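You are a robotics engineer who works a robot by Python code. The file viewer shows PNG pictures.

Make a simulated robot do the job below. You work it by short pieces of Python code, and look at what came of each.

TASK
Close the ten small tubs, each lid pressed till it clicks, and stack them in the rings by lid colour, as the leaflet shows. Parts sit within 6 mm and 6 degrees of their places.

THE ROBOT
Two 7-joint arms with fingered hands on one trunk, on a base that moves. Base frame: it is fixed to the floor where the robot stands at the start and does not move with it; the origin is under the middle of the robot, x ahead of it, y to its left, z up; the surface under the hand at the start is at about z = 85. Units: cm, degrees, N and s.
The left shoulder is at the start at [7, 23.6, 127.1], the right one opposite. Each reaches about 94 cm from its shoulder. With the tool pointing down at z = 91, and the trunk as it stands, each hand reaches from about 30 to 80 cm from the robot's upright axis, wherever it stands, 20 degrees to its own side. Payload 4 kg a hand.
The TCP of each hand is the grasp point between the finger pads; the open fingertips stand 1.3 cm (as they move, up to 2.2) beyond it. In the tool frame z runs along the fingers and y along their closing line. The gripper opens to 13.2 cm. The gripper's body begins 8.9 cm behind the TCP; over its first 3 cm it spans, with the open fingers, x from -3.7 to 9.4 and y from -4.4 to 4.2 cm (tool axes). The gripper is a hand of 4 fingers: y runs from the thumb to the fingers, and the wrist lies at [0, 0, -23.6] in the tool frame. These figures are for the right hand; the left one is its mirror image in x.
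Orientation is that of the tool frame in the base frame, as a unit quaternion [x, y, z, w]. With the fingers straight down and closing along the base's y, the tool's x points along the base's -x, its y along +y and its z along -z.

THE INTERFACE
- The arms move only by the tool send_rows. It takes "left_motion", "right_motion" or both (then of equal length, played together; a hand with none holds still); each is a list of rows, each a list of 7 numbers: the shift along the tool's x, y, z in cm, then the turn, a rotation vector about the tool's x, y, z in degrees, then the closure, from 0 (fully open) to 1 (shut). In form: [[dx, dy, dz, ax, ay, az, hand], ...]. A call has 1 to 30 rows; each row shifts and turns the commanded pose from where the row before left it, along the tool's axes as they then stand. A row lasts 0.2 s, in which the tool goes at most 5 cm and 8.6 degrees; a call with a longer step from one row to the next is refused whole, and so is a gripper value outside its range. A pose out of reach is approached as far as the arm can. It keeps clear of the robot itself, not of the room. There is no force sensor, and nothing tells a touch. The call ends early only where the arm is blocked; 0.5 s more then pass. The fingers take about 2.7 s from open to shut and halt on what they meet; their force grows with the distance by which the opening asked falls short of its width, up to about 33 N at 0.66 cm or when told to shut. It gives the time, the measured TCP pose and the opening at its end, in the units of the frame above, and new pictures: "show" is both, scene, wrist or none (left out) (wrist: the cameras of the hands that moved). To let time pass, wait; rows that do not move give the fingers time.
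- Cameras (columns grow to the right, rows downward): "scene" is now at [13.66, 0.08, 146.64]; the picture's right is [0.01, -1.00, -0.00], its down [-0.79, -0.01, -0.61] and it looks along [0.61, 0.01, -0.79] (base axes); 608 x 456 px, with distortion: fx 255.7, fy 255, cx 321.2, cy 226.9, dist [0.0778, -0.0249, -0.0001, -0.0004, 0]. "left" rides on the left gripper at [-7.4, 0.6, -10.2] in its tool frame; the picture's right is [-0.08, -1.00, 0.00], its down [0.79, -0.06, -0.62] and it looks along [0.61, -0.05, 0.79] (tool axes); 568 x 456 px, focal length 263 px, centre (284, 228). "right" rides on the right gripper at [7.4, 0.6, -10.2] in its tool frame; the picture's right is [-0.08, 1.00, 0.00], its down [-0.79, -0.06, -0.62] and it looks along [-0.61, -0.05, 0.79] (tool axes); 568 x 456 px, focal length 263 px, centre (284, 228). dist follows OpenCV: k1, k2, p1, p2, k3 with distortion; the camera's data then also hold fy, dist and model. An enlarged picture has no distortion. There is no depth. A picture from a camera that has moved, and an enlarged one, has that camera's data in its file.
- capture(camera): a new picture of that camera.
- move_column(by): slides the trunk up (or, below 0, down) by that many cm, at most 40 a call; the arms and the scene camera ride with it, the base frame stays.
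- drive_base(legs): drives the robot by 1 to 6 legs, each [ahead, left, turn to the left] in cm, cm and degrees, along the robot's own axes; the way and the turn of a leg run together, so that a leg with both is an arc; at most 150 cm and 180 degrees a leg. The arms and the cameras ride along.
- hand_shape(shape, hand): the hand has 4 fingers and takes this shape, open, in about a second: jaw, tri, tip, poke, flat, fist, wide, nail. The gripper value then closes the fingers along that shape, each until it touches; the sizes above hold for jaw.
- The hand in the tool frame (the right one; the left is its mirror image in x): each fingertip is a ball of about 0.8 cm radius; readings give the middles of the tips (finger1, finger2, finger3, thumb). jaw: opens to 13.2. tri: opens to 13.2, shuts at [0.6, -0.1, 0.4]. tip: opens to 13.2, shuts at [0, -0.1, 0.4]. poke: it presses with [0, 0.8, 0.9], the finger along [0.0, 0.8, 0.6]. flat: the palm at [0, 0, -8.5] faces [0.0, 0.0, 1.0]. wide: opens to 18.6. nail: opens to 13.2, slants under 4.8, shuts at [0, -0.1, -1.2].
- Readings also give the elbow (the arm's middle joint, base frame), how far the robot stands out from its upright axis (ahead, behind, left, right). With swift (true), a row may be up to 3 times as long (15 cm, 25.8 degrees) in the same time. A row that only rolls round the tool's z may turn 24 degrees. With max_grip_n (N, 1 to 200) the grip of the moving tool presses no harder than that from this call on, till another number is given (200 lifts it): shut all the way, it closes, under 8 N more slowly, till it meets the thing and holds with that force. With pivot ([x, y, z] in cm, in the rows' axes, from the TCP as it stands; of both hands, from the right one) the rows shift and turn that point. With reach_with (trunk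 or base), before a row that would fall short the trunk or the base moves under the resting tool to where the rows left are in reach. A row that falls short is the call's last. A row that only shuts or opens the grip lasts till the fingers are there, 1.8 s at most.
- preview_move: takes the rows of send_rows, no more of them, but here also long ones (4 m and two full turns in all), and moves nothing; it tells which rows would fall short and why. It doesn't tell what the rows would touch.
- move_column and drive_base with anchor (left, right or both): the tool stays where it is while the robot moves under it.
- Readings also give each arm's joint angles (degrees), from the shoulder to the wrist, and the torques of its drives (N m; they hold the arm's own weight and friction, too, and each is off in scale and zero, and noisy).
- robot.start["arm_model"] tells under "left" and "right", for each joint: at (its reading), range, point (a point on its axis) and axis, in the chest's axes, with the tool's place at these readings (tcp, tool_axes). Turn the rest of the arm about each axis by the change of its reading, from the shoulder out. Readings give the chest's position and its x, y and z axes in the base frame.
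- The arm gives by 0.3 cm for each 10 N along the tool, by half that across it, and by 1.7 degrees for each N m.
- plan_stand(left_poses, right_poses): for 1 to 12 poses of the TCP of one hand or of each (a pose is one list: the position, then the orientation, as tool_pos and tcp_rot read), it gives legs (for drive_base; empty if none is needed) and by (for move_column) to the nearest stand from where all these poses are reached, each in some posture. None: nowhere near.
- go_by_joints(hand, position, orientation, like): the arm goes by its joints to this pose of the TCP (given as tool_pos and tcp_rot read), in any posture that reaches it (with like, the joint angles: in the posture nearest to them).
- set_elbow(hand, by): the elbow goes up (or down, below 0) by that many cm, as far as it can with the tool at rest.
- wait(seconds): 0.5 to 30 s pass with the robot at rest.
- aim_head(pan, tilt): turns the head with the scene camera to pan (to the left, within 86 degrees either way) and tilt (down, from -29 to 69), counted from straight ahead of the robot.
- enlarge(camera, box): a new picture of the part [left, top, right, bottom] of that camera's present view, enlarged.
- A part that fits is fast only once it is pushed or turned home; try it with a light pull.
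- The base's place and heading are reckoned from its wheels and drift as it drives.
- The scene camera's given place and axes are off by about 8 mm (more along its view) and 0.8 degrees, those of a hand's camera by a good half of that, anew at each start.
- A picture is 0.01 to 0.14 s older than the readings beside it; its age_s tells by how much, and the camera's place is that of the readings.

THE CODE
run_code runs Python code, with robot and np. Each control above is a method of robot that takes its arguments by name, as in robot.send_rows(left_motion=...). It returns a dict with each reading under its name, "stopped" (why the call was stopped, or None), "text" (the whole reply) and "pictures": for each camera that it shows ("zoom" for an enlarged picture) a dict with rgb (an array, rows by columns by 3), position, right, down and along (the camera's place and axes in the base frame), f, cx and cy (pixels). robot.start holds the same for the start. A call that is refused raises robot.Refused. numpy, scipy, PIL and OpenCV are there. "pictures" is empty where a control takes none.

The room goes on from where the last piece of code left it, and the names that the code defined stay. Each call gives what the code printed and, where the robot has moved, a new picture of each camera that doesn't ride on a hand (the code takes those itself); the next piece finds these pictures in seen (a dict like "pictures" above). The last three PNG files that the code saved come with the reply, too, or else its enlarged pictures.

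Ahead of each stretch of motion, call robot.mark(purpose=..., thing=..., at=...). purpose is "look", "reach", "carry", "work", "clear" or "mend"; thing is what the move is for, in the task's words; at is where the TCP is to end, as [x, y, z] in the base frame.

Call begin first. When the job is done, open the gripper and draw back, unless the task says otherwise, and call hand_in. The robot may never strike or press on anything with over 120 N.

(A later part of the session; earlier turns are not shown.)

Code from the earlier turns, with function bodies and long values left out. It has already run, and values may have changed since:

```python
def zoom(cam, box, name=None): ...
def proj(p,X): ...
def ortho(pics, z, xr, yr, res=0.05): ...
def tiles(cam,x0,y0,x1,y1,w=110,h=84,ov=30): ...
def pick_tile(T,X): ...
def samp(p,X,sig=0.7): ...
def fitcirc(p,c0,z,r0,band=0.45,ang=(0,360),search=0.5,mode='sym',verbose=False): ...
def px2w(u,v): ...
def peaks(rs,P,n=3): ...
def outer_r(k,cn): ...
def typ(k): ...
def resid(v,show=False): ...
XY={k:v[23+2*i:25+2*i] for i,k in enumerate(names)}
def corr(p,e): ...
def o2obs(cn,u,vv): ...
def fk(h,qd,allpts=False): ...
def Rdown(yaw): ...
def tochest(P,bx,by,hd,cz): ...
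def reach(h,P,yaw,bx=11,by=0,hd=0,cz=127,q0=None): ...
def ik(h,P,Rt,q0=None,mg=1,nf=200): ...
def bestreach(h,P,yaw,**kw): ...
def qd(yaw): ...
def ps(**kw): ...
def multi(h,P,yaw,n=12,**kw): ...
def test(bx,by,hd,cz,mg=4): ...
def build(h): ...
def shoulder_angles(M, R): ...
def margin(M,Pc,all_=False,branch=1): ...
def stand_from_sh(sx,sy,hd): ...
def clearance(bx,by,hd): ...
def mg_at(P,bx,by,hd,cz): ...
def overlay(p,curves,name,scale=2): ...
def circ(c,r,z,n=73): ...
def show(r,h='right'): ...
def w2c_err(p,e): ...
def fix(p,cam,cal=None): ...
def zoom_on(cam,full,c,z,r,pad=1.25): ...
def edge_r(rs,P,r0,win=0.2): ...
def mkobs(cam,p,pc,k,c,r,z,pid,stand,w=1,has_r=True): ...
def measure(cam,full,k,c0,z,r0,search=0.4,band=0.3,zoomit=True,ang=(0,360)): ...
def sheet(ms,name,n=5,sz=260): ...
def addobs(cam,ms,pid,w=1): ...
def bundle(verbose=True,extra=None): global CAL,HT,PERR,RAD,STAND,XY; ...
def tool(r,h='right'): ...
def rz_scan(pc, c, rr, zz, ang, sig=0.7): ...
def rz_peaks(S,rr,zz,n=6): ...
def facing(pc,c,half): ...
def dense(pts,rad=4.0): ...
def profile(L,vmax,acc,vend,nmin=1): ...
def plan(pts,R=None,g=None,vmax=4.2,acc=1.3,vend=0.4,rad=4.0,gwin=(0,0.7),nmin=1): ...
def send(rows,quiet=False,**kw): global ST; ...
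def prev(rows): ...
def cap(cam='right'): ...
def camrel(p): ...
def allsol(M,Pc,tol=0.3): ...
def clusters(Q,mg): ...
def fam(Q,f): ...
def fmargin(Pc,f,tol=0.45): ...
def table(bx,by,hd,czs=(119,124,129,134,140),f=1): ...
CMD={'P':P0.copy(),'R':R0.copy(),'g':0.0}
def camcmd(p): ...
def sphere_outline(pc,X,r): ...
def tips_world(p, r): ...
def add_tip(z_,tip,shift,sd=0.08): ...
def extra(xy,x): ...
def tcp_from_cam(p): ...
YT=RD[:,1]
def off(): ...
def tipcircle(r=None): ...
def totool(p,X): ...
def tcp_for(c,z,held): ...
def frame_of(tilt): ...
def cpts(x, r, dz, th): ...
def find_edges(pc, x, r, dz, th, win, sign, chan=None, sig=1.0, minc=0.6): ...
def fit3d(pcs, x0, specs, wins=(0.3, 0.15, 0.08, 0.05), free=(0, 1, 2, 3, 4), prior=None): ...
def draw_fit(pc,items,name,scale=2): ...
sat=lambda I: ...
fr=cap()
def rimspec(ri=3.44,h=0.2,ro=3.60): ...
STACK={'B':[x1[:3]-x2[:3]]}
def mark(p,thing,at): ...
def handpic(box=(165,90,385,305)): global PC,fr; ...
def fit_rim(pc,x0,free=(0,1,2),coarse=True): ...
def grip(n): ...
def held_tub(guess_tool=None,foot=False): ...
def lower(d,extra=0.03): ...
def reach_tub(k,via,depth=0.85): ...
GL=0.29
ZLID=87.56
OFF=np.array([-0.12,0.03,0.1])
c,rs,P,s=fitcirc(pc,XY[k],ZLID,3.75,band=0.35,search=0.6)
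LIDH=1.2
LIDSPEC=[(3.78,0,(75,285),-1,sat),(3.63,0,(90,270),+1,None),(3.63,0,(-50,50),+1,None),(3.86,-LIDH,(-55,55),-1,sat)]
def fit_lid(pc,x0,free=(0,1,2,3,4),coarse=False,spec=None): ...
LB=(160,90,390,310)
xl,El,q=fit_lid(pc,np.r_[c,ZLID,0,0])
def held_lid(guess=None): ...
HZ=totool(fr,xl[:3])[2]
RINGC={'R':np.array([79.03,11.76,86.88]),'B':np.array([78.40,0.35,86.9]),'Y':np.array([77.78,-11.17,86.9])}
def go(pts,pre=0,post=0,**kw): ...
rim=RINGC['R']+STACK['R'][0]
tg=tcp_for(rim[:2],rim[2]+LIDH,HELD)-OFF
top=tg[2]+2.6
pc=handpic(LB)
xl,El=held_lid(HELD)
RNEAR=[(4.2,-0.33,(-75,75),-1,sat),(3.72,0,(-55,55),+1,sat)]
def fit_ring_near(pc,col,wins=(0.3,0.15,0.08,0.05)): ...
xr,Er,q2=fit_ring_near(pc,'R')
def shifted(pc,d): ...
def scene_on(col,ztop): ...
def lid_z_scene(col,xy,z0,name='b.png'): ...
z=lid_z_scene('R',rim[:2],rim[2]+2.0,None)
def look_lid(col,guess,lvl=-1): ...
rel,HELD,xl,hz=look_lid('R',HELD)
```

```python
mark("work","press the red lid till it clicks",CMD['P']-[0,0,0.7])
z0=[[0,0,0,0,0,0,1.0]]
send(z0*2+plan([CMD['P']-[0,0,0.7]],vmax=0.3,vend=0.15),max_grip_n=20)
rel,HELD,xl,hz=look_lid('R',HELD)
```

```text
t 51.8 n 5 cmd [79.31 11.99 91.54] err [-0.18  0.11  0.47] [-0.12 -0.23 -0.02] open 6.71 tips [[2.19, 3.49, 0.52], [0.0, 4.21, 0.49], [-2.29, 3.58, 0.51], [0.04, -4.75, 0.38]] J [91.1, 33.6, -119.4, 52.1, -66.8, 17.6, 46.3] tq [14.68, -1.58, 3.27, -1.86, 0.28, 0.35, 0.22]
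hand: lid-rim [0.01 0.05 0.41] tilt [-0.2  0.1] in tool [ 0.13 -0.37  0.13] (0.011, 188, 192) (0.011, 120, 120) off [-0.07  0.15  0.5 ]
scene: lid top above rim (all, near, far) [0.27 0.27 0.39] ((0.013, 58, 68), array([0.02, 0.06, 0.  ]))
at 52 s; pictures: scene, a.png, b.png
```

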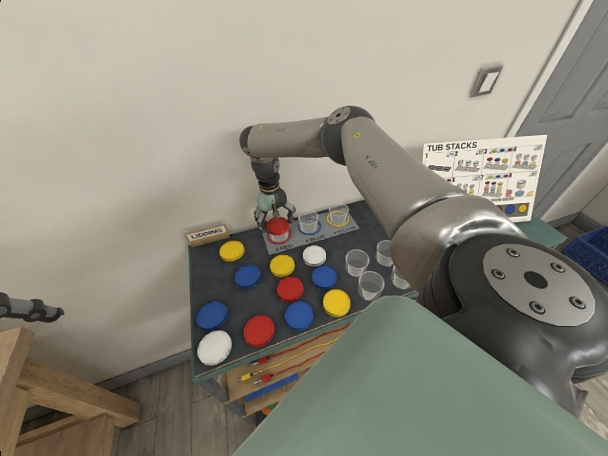

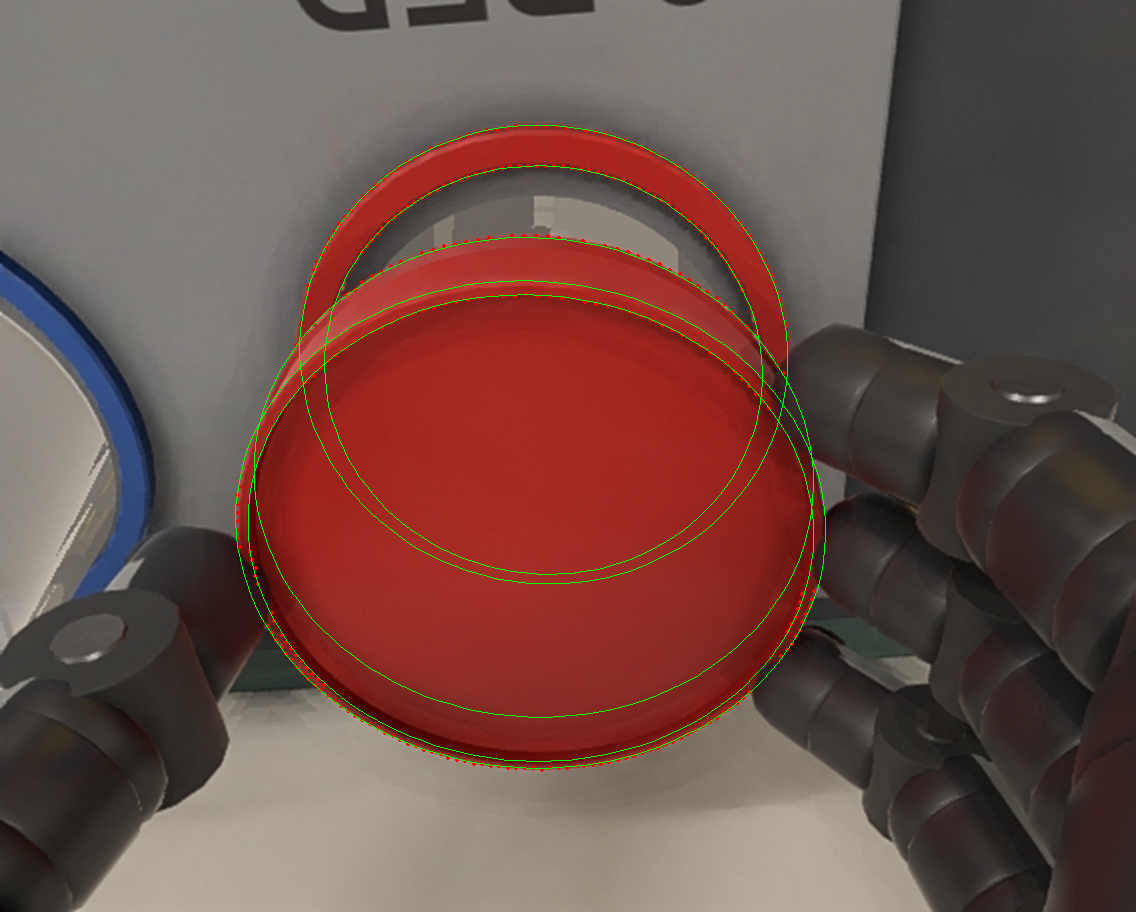

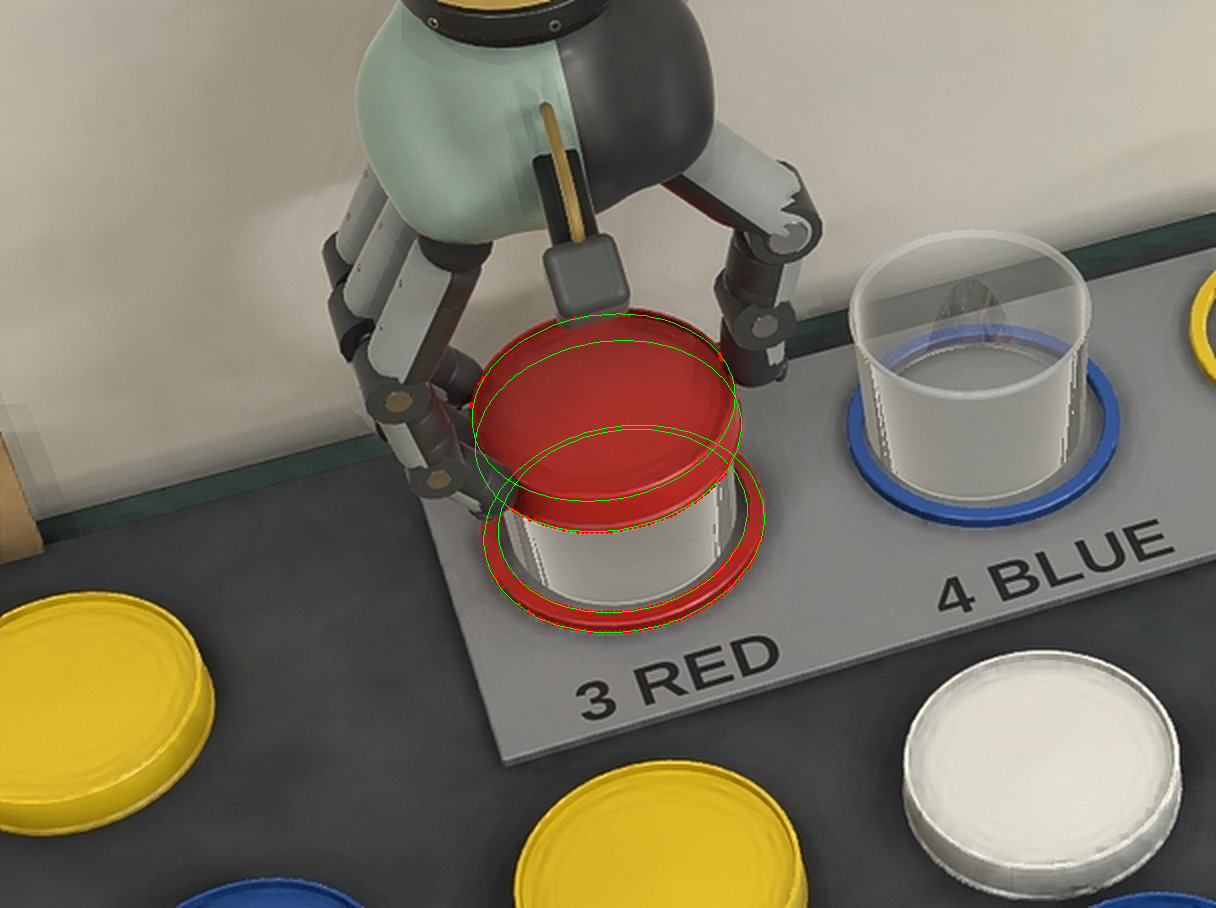

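```python
send(plan([CMD['P']-[0,0,0.6]],vmax=0.3,vend=0.15),max_grip_n=25)
rel,HELD,xl,hz=look_lid('R',HELD)
```

```text
t 52.7 n 3 cmd [79.31 11.99 90.94] err [-0.15  0.14  1.1 ] [-0.24 -0.34 -0.14] open 6.63 tips [[2.19, 3.49, 0.52], [0.03, 4.04, 0.41], [-2.36, 3.34, 0.54], [0.03, -4.92, 0.33]] J [90.6, 33.0, -119.5, 50.9, -66.6, 18.0, 45.9] tq [10.85, -2.02, 2.1, -1.14, 0.93, 0.21, 0.23]
hand: lid-rim [0.03 0.07 0.41] tilt [-0.3  0.6] in tool [ 0.14 -0.41  0.01] (0.012, 185, 194) (0.012, 119, 119) off [-0.06  0.17  0.97]
scene: lid top above rim (all, near, far) [0.27 0.27 0.28] ((0.014, 64, 73), array([0.03, 0.05, 0.  ]))
at 53 s; pictures: scene, a.png, b.png
```

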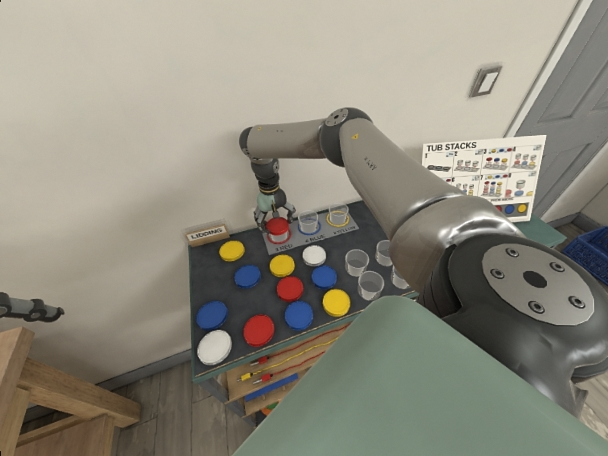

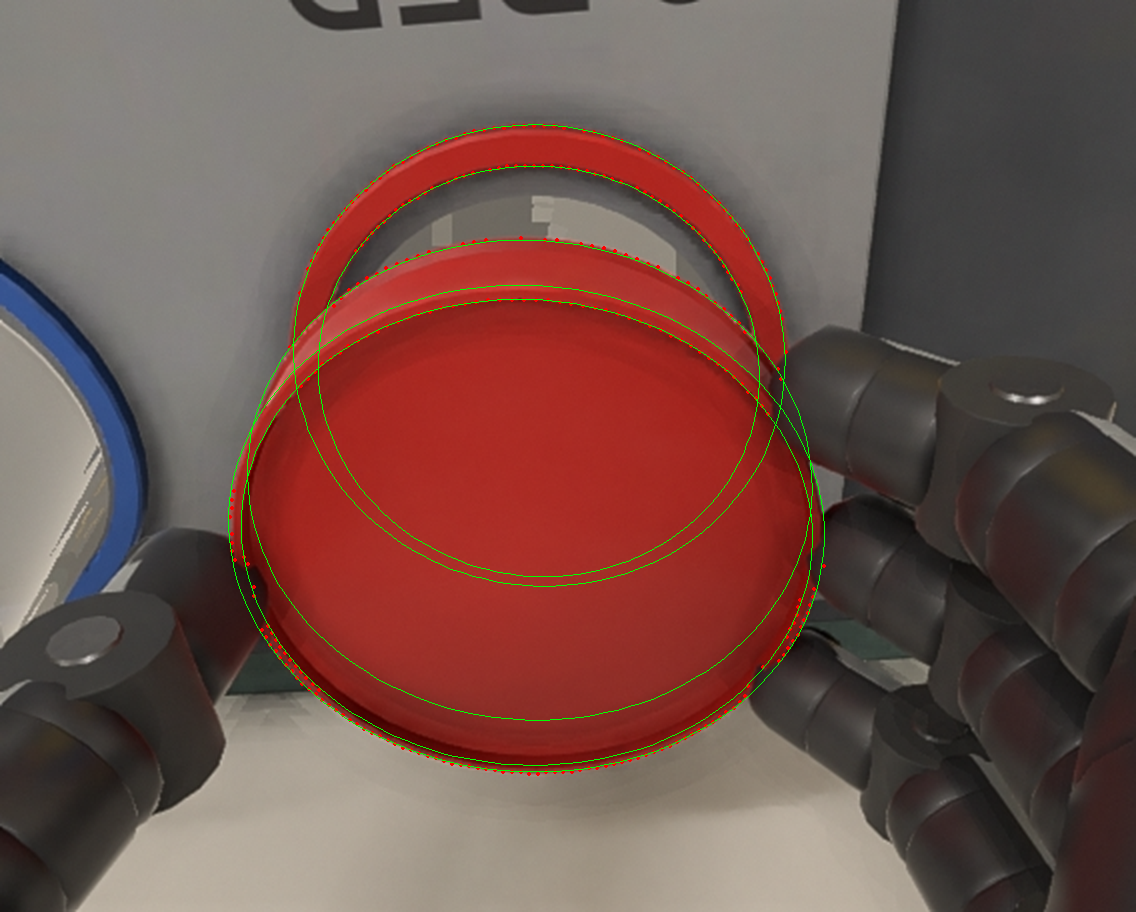

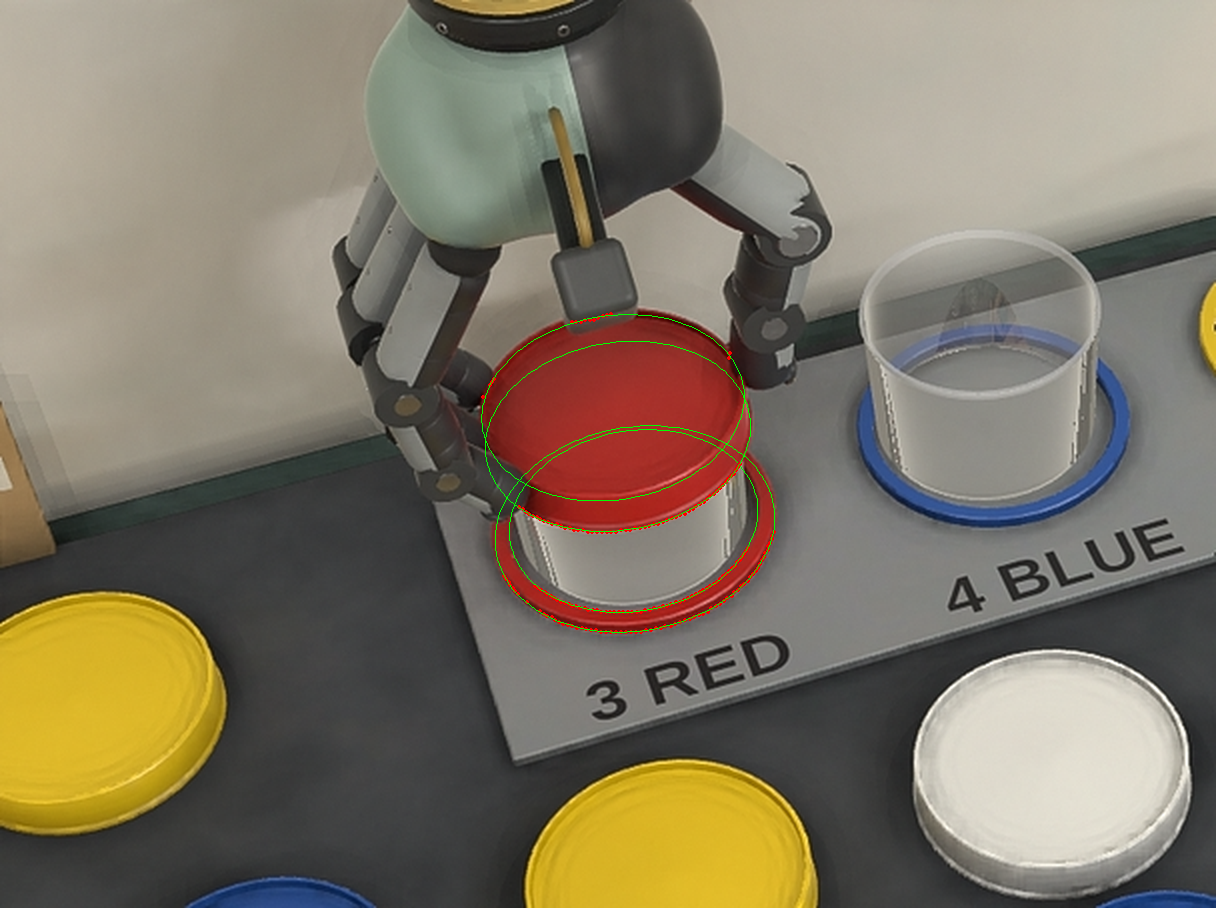

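```python
def foot_z_scene(col,xy,z0,name=None):
    ps,ring,sh,q=scene_on(col,z0+5)
    x,E,q2=fit3d(ps,np.r_[xy,z0,0,0],[(3.38,0,(-45,45),-1,None)],free=(2,),wins=(0.3,0.15,0.08))
    if name: draw_fit(ps,[(x,E)],name)
    return x[2],q2
f0=foot_z_scene('R',rim[:2],86.6); print('foot pressed',f0)
mark("work","light pull on the red lid",CMD['P']+[0,0,1.35])
send(plan([CMD['P']+[0,0,1.35]],vmax=0.5,vend=0.2))
rel,HELD,xl,hz=look_lid('R',HELD)
print('foot pulled',foot_z_scene('R',rim[:2],86.85,'c.png'))
```

```text
foot pressed (np.float64(86.77179659832052), (0.02, 37, 39))
t 53.6 n 3 cmd [79.31 11.99 92.29] err [-0.17  0.05 -0.03] [-0.11  0.   -0.02] open 6.62 tips [[2.19, 3.49, 0.52], [0.03, 4.04, 0.41], [-2.36, 3.34, 0.54], [0.03, -4.92, 0.33]] J [91.3, 33.9, -119.1, 52.6, -67.2, 17.4, 46.1] tq [20.12, -0.53, 4.99, -2.61, 0.19, -0.07, 0.29]
hand: lid-rim [ 0.04 -0.06  0.61] tilt [ 0.  -0.7] in tool [ 0.11 -0.43  0.17] (0.007, 177, 191) (0.011, 109, 109) off [-0.08  0.04 -0.02]
scene: lid top above rim (all, near, far) [0.35 0.36 0.31] ((0.02, 48, 72), array([0.01, 0.07, 0.  ]))
foot pulled (np.float64(86.95808009947412), (0.01, 34, 36))
at 54 s; pictures: scene, a.png, b.png, c.png
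```

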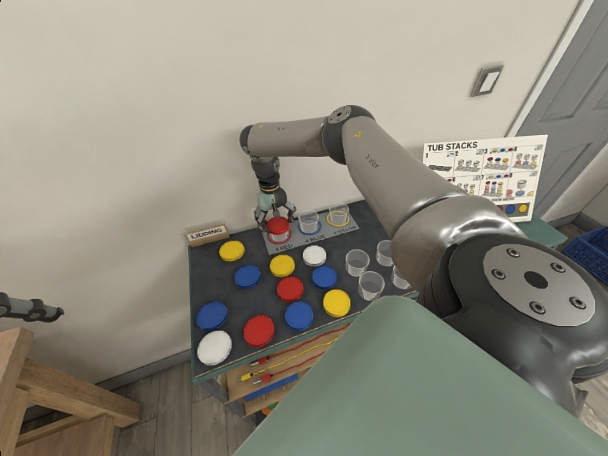

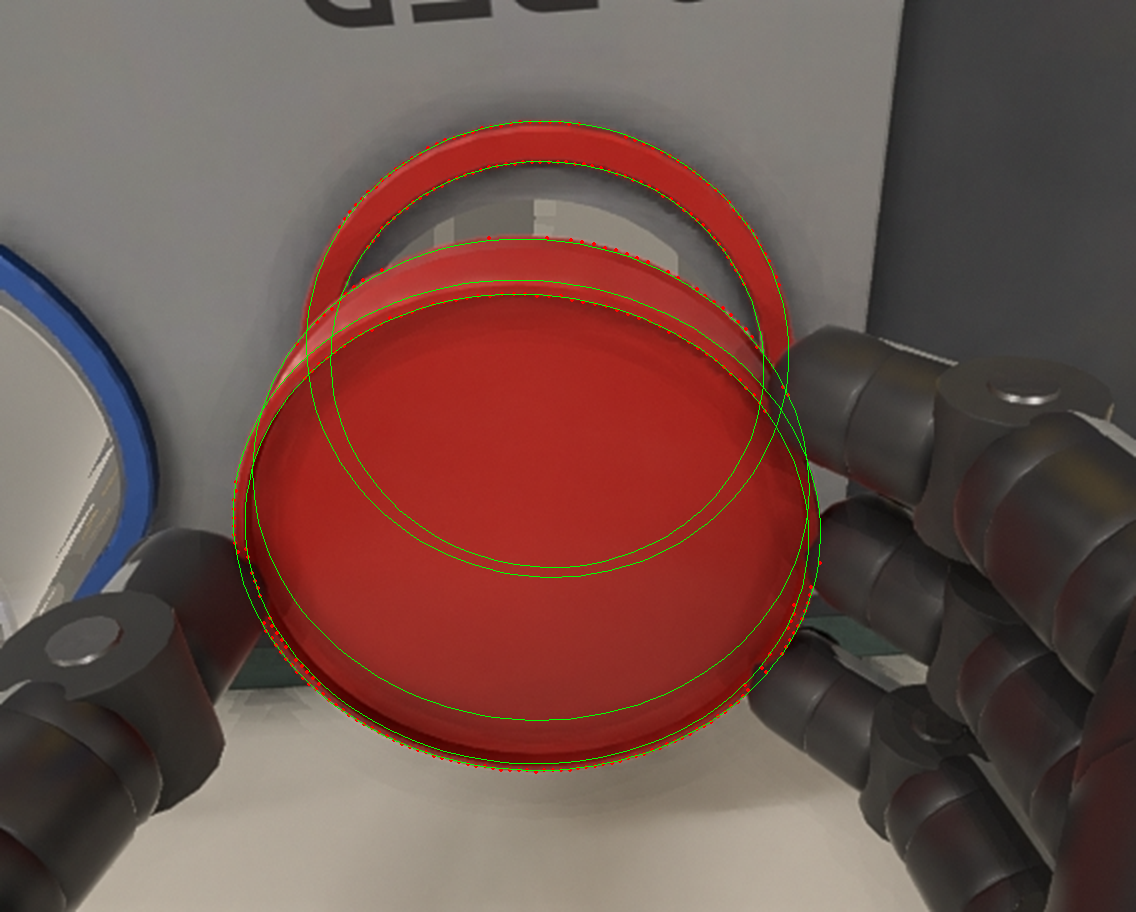

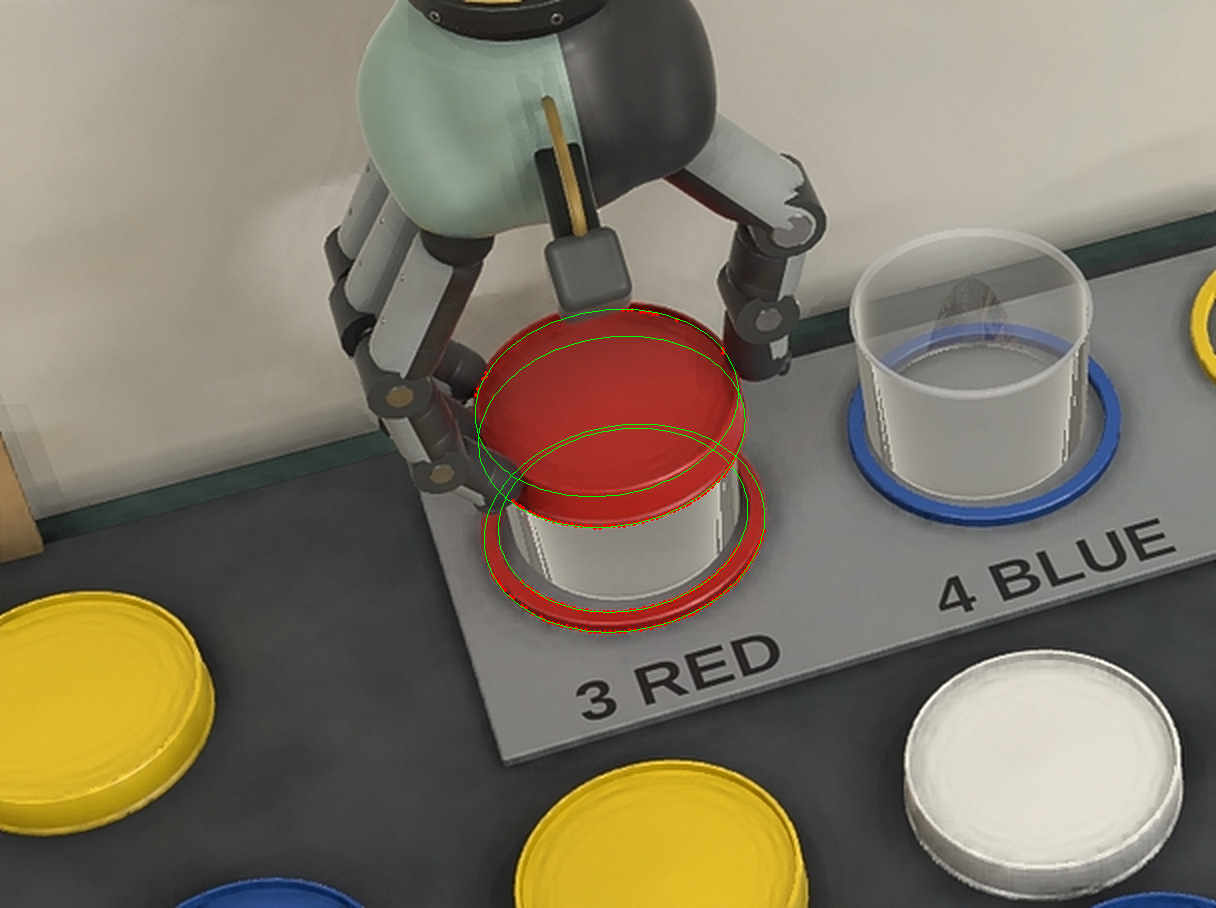

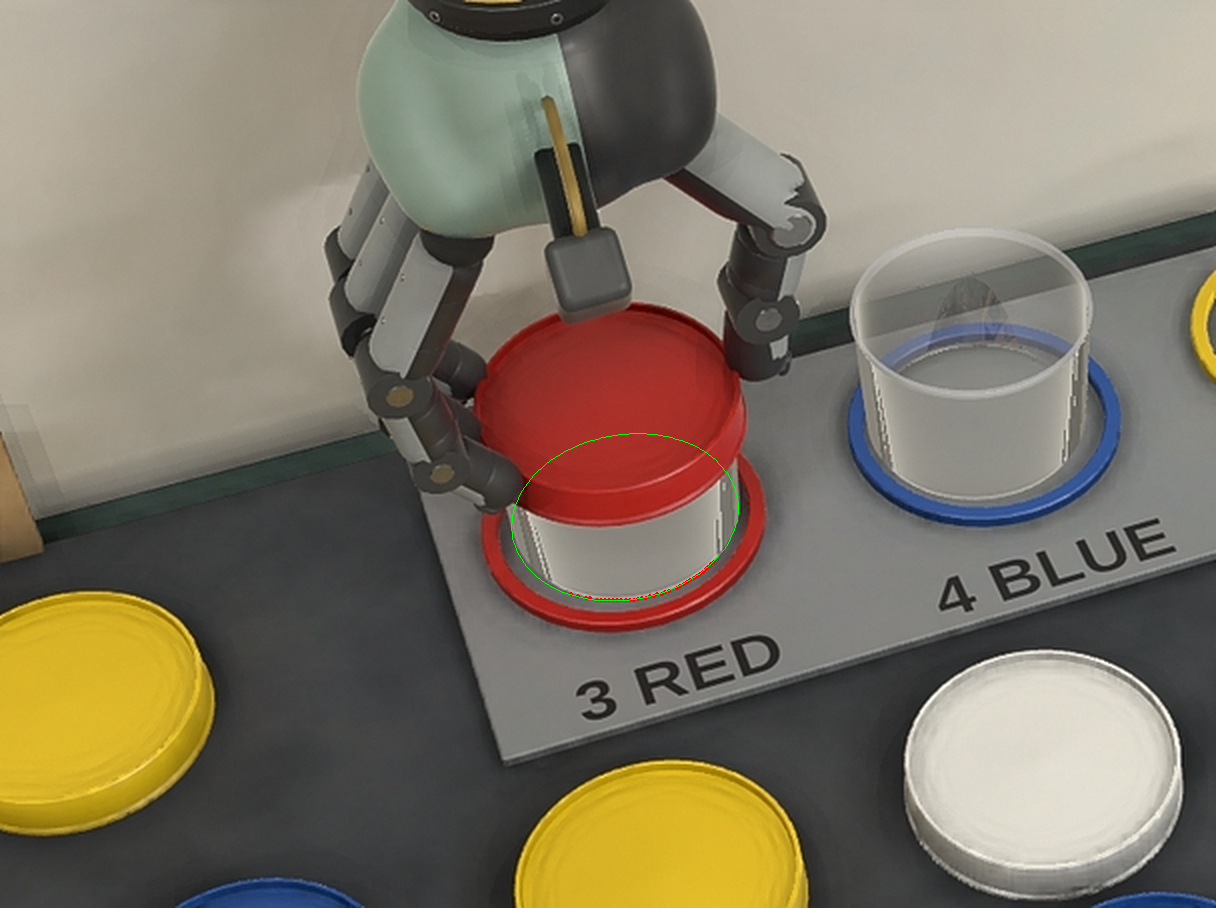

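```python
send(plan([CMD['P']+[0,0,0.6]],vmax=0.5,vend=0.2))
rel,HELD,xl,hz=look_lid('R',HELD)
print('foot pulled',foot_z_scene('R',rim[:2],87.4,'c.png'))
```

```text
t 54.3 n 2 cmd [79.31 11.99 92.89] err [-0.05  0.    0.32] [-0.12 -0.11 -0.02] open 6.62 tips [[2.19, 3.49, 0.52], [0.03, 4.04, 0.41], [-2.36, 3.34, 0.54], [0.03, -4.92, 0.33]] J [92.2, 34.2, -118.9, 53.1, -68.0, 17.4, 46.1] tq [19.56, -1.72, 4.47, -3.06, -0.02, 0.21, 0.2]
hand: lid-rim [ 0.04 -0.12  1.4 ] tilt [ 0.1 -0.7] in tool [ 0.12 -0.43  0.16] (0.008, 182, 183) (0.007, 101, 101) off [0.03 0.1  0.17]
scene: lid top above rim (all, near, far) [1.16 1.16 1.04] ((0.013, 53, 71), array([0.02, 0.05, 0.  ]))
foot pulled (np.float64(87.75360537206369), (0.009, 26, 30))
at 54 s; pictures: scene, a.png, b.png, c.png
```

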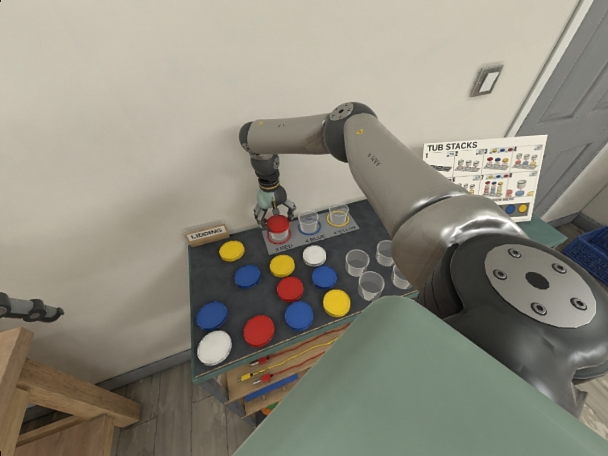

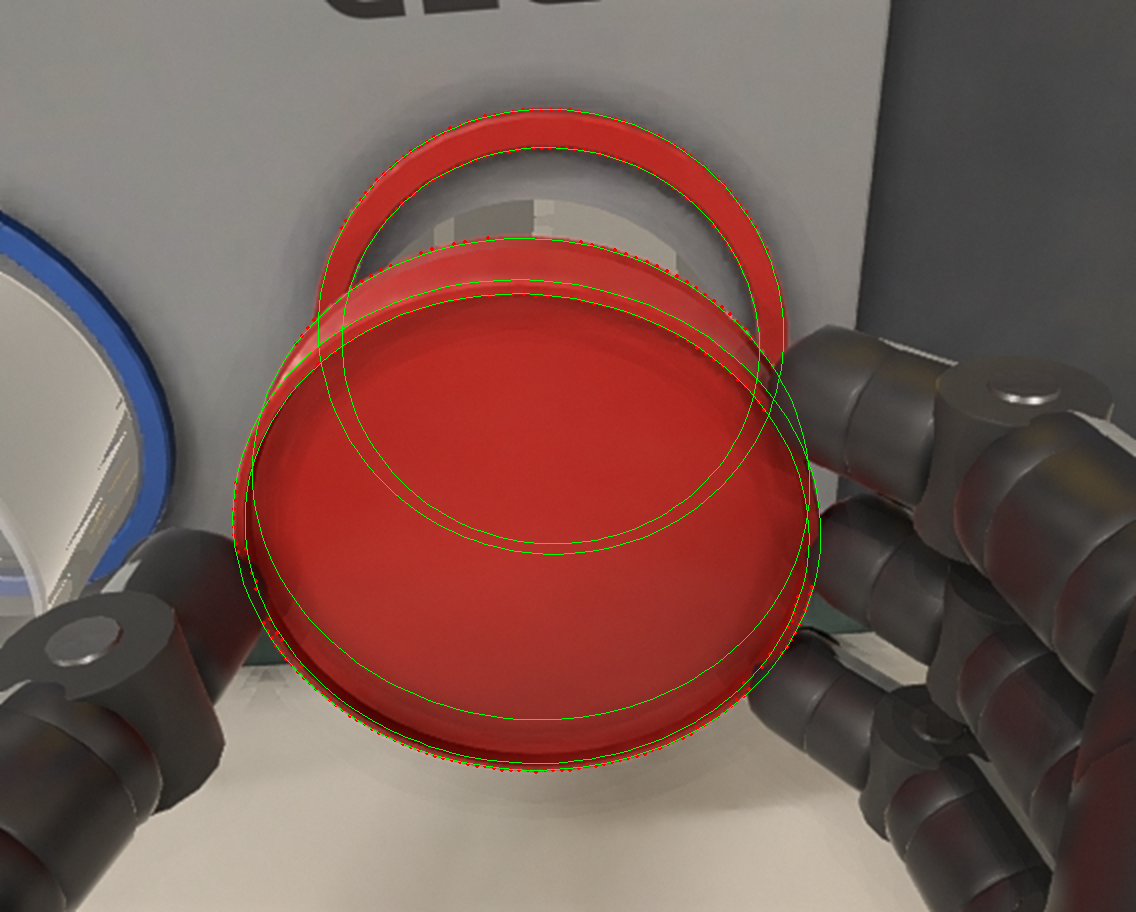

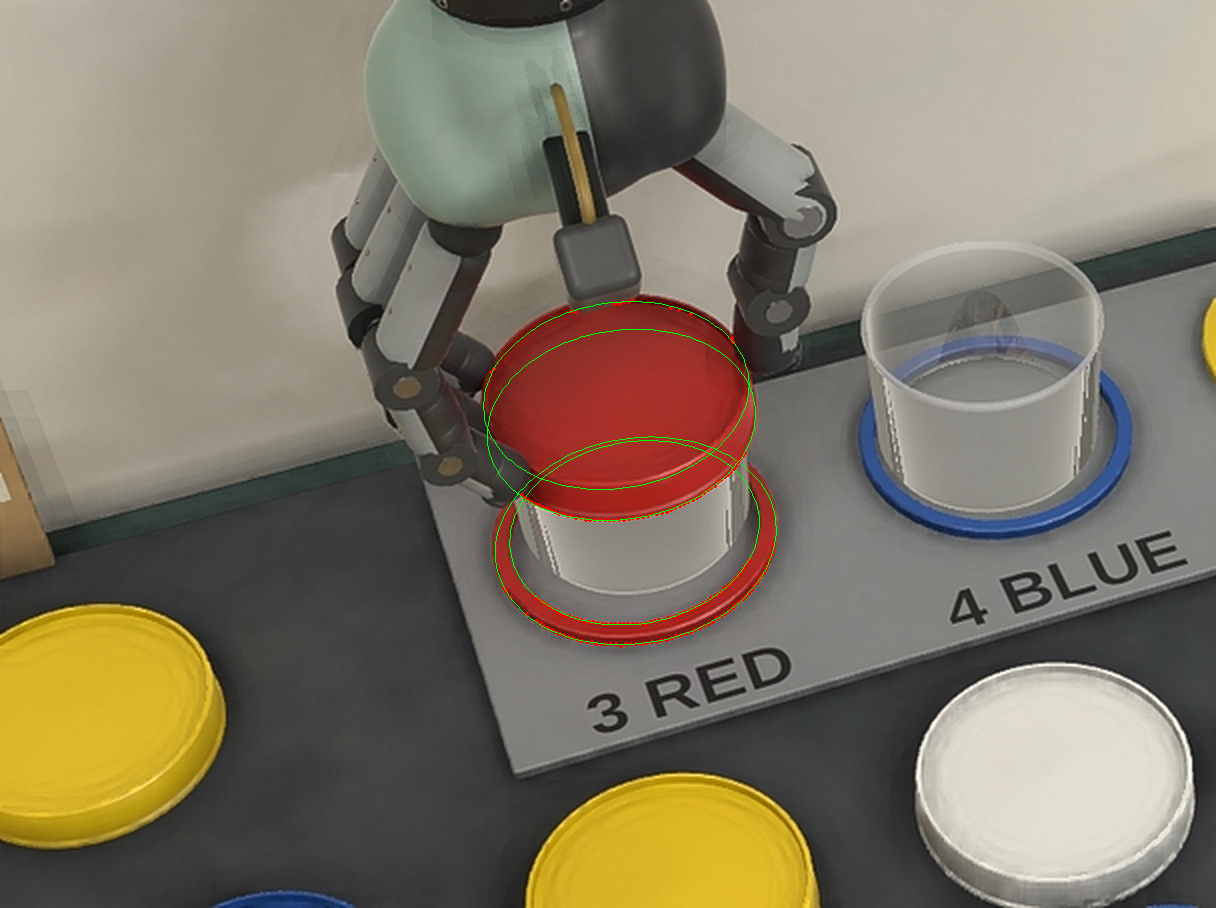

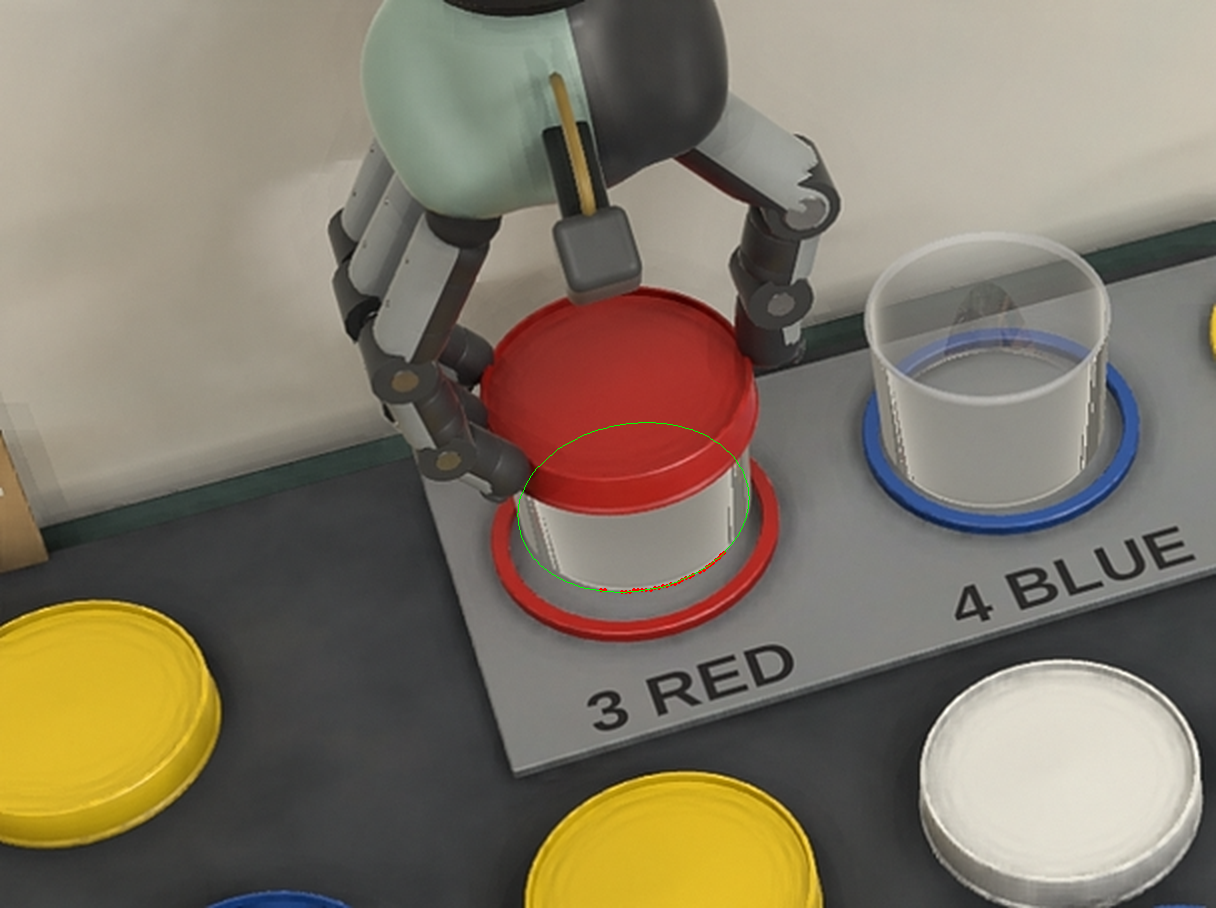

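```python
mark("carry","closed red tub back in its ring",CMD['P']+[-0.03,0.08,-1.0])
send(plan([CMD['P']+[-0.03,0.08,-1.0]],vmax=0.5,vend=0.15))
mark("clear","closed red tub",CMD['P']+[0,0,4])
send([[0,0,0,0,0,0,GL]])
rel,it,xl,hz=look_lid('R',HELD)
LIDS={'R':[STACK['R'][0]+rel]}; print(LIDS)
print('foot',foot_z_scene('R',rim[:2]+rel[:2],86.7))
```

```text
t 55.3 n 3 cmd [79.28 12.07 91.89] err [-0.06 -0.02  0.25] [-0.23 -0.11 -0.02] open 6.62 tips [[2.19, 3.49, 0.52], [0.03, 4.04, 0.41], [-2.36, 3.34, 0.54], [0.03, -4.92, 0.33]] J [92.7, 33.6, -122.1, 53.7, -65.7, 19.0, 47.8] tq [18.32, -2.2, 4.67, -2.74, 0.25, 0.37, 0.25]
t 56.9 n 1 cmd [79.28 12.07 91.89] err [-0.23 -0.05  0.28] [-0.12 -0.11 -0.02] open 9.34 tips [[2.16, 5.4, 0.53], [0.05, 5.47, 0.56], [-2.31, 5.52, 0.59], [0.0, -5.86, 0.31]] J [92.6, 33.7, -121.9, 53.8, -65.6, 19.0, 47.8] tq [19.81, -1.21, 4.22, -3.37, 0.08, 0.08, 0.25]
hand: lid-rim [ 0.02 -0.07  0.48] tilt [-0.1  0. ] in tool [ 0.07 -0.45  0.08] (0.008, 195, 211) (0.009, 114, 114) off [-0.1   0.02  0.17]
scene: lid top above rim (all, near, far) [0.29 0.29 0.34] ((0.011, 59, 68), array([0.02, 0.05, 0.  ]))
{'R': [array([ 0.01868097, -0.13163817,  5.09377858])]}
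foot (np.float64(86.77482016807232), (0.009, 40, 42))
at 57 s; pictures: scene, a.png, b.png
```

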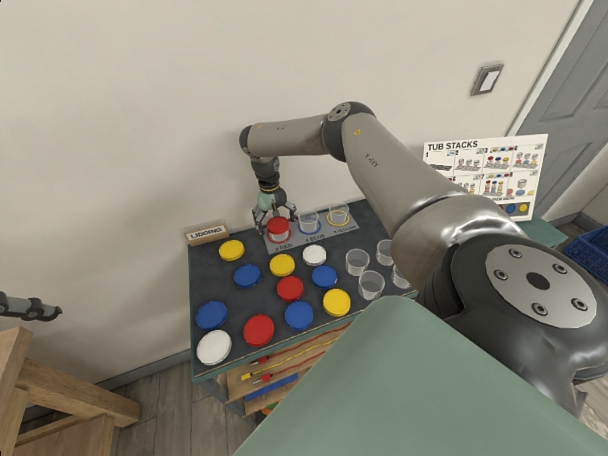

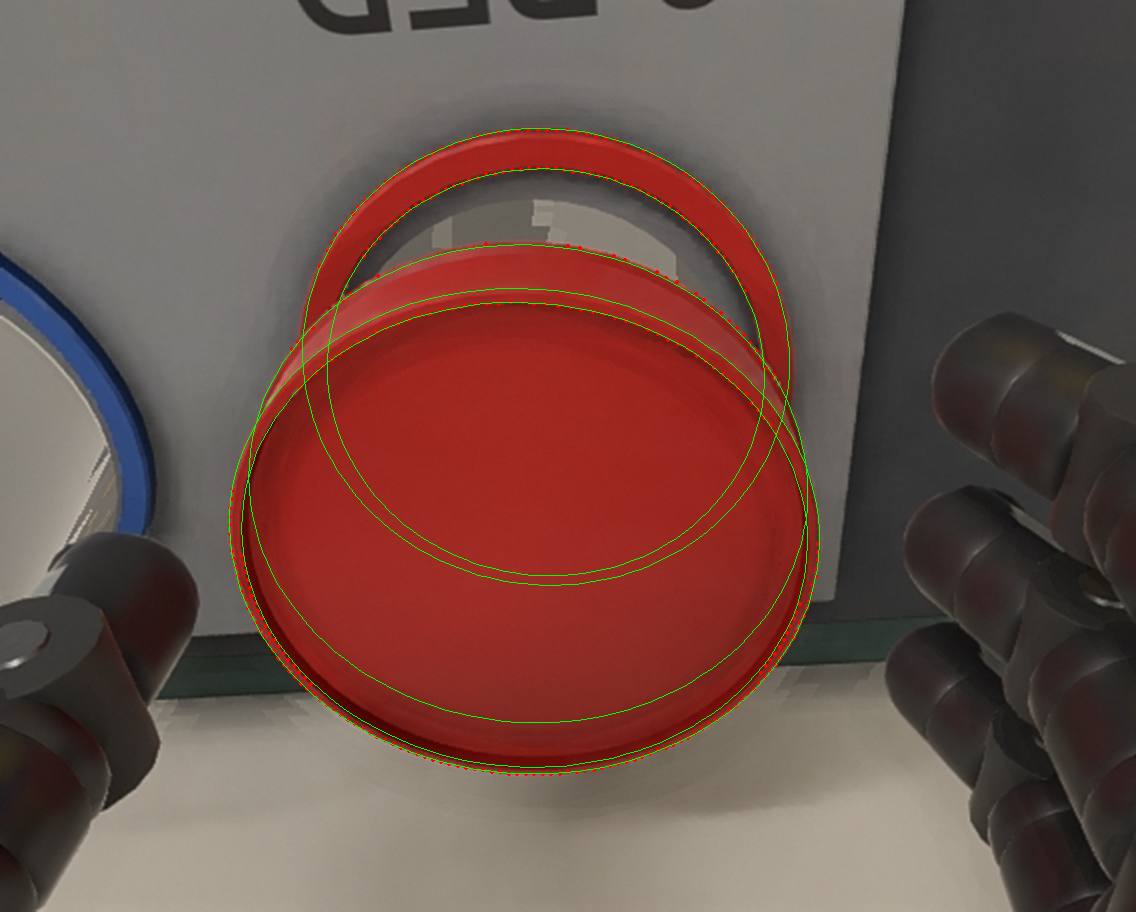

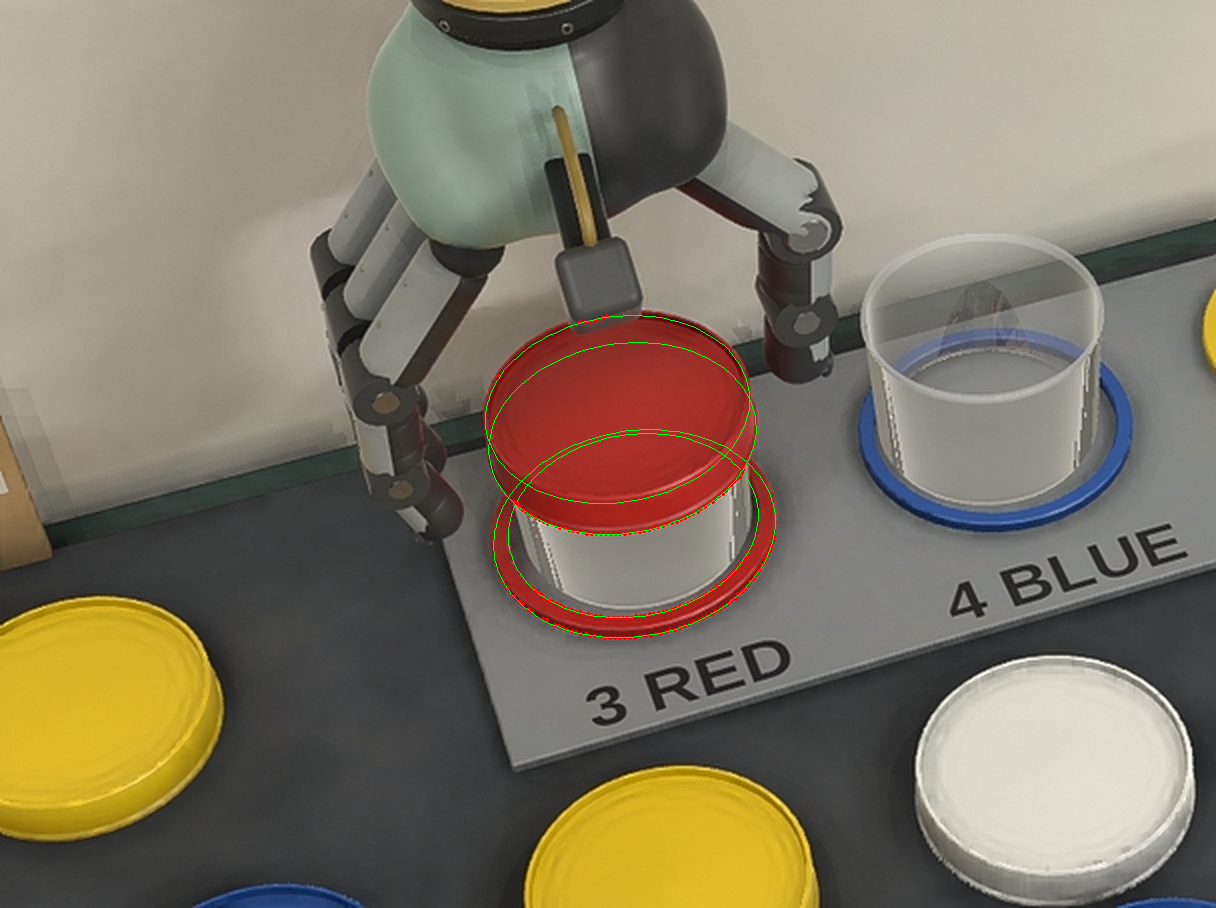

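```python
def reach_lid(k,via,name,rad=3.0):
    global HZ,HELD
    tg=np.r_[XY[k],ZLID+0.2]+0.2*YT-OFF; mark("reach",name,tg)
    go(list(via)+[tg+[0,0,4.5],tg],g=GL,rad=rad,gwin=(0.3,0.6),vend=0.25)
    pc=handpic(LB); x,E,q=fit_lid(pc,np.r_[XY[k],ZLID,0,0],coarse=True); it=totool(fr,x[:3]); draw_fit(pc,[(x,E)],'c.png')
    print('lid on mat',x.round(2),q,'in tool',it.round(2),'off',off().round(2)); HZ=it[2]
    assert abs(it[0])<0.45 and abs(it[1]+0.2)<0.55 and -0.1<it[2]<0.3,'not centred'
def grip_lid():
    global HELD
    grip(8); pc=handpic(LB); x,E=held_lid(); HELD=totool(fr,x[:3])
def carry_lid(col,name,clear=None,rad=(4,2.0)):
    global HELD
    rim=RINGC[col]+STACK[col][-1]
    tg=tcp_for(rim[:2],rim[2]+LIDH,HELD+[-0.03,-0.06,0.05])-OFF; mark("carry",name,tg)
    top=tg[2]+2.6 if clear is None else clear
    go([np.r_[CMD['P'][:2],top],np.r_[tg[:2],top],tg+[0,0,0.8]],rad=list(rad),vend=0.2,pre=2)
    rel,HELD,xl,hz=look_lid(col,HELD); return rel,xl,hz
reach_lid('B2',[CMD['P']+[0,0,4]],"blue lid")
grip_lid()
rel,xl,hz=carry_lid('B',"blue lid to the blue tub",clear=96.3)
```

```text
t 60.5 n 13 cmd [58.03 37.54 87.66] err [-0.07  0.02  0.21] [-0.23 -0.11 -0.02] open 9.34 tips [[2.16, 5.4, 0.53], [0.05, 5.47, 0.56], [-2.31, 5.52, 0.59], [0.01, -5.73, 0.3]] J [86.6, 16.0, -111.0, 82.7, -67.8, -0.9, 91.3] tq [18.6, -0.67, 6.14, -0.7, 0.14, 0.14, 0.2]
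lid on mat [57.79 37.39 87.73  0.02  0.24] (0.009, 262, 273) in tool [ 0.02 -0.2   0.22] off [-0.21  0.05  0.29]
t 62.0 n 1 cmd [58.03 37.54 87.66] err [-0.08  0.04  0.23] [-0.23 -0.11 -0.02] open 7.12 tips [[2.24, 3.7, 0.54], [0.01, 4.42, 0.6], [-2.31, 3.79, 0.44], [0.0, -5.1, 0.4]] J [86.6, 16.0, -111.0, 82.7, -67.9, -0.9, 91.4] tq [18.12, -1.3, 5.95, -0.51, 0.03, 0.05, 0.25]
tipcircle (array([-0.12, -0.37,  4.73]), array([-0.03,  0.06, -0.03,  0.  ]))
held lid [57.74 37.26 87.74  0.05  0.25] (0.008, 256, 273) in tool [ 0.06 -0.34  0.24] tips [-0.12 -0.37  4.73]
t 66.8 n 18 cmd [78.79  0.89 93.71] err [-0.11 -0.03  0.04] [-0.12 -0.11 -0.02] open 6.83 tips [[2.35, 3.71, 0.56], [0.01, 4.36, 0.5], [-2.29, 3.59, 0.53], [0.08, -4.89, 0.21]] J [97.0, 46.4, -124.7, 58.7, -66.2, 18.9, 39.1] tq [17.76, -2.94, 4.69, -3.27, 0.01, 0.16, 0.21]
hand: lid-rim [-0.09  0.04  1.88] tilt [-0.2 -0.4] in tool [ 0.01 -0.35  0.34] (0.008, 172, 188) (0.01, 96, 96) off [-0.17 -0.01  0.03]
scene: lid top above rim (all, near, far) [1.93 1.7  1.93] ((0.014, 67, 77), array([0.02, 0.11, 0.  ]))
at 67 s; pictures: scene, c.png, a.png, b.png
```

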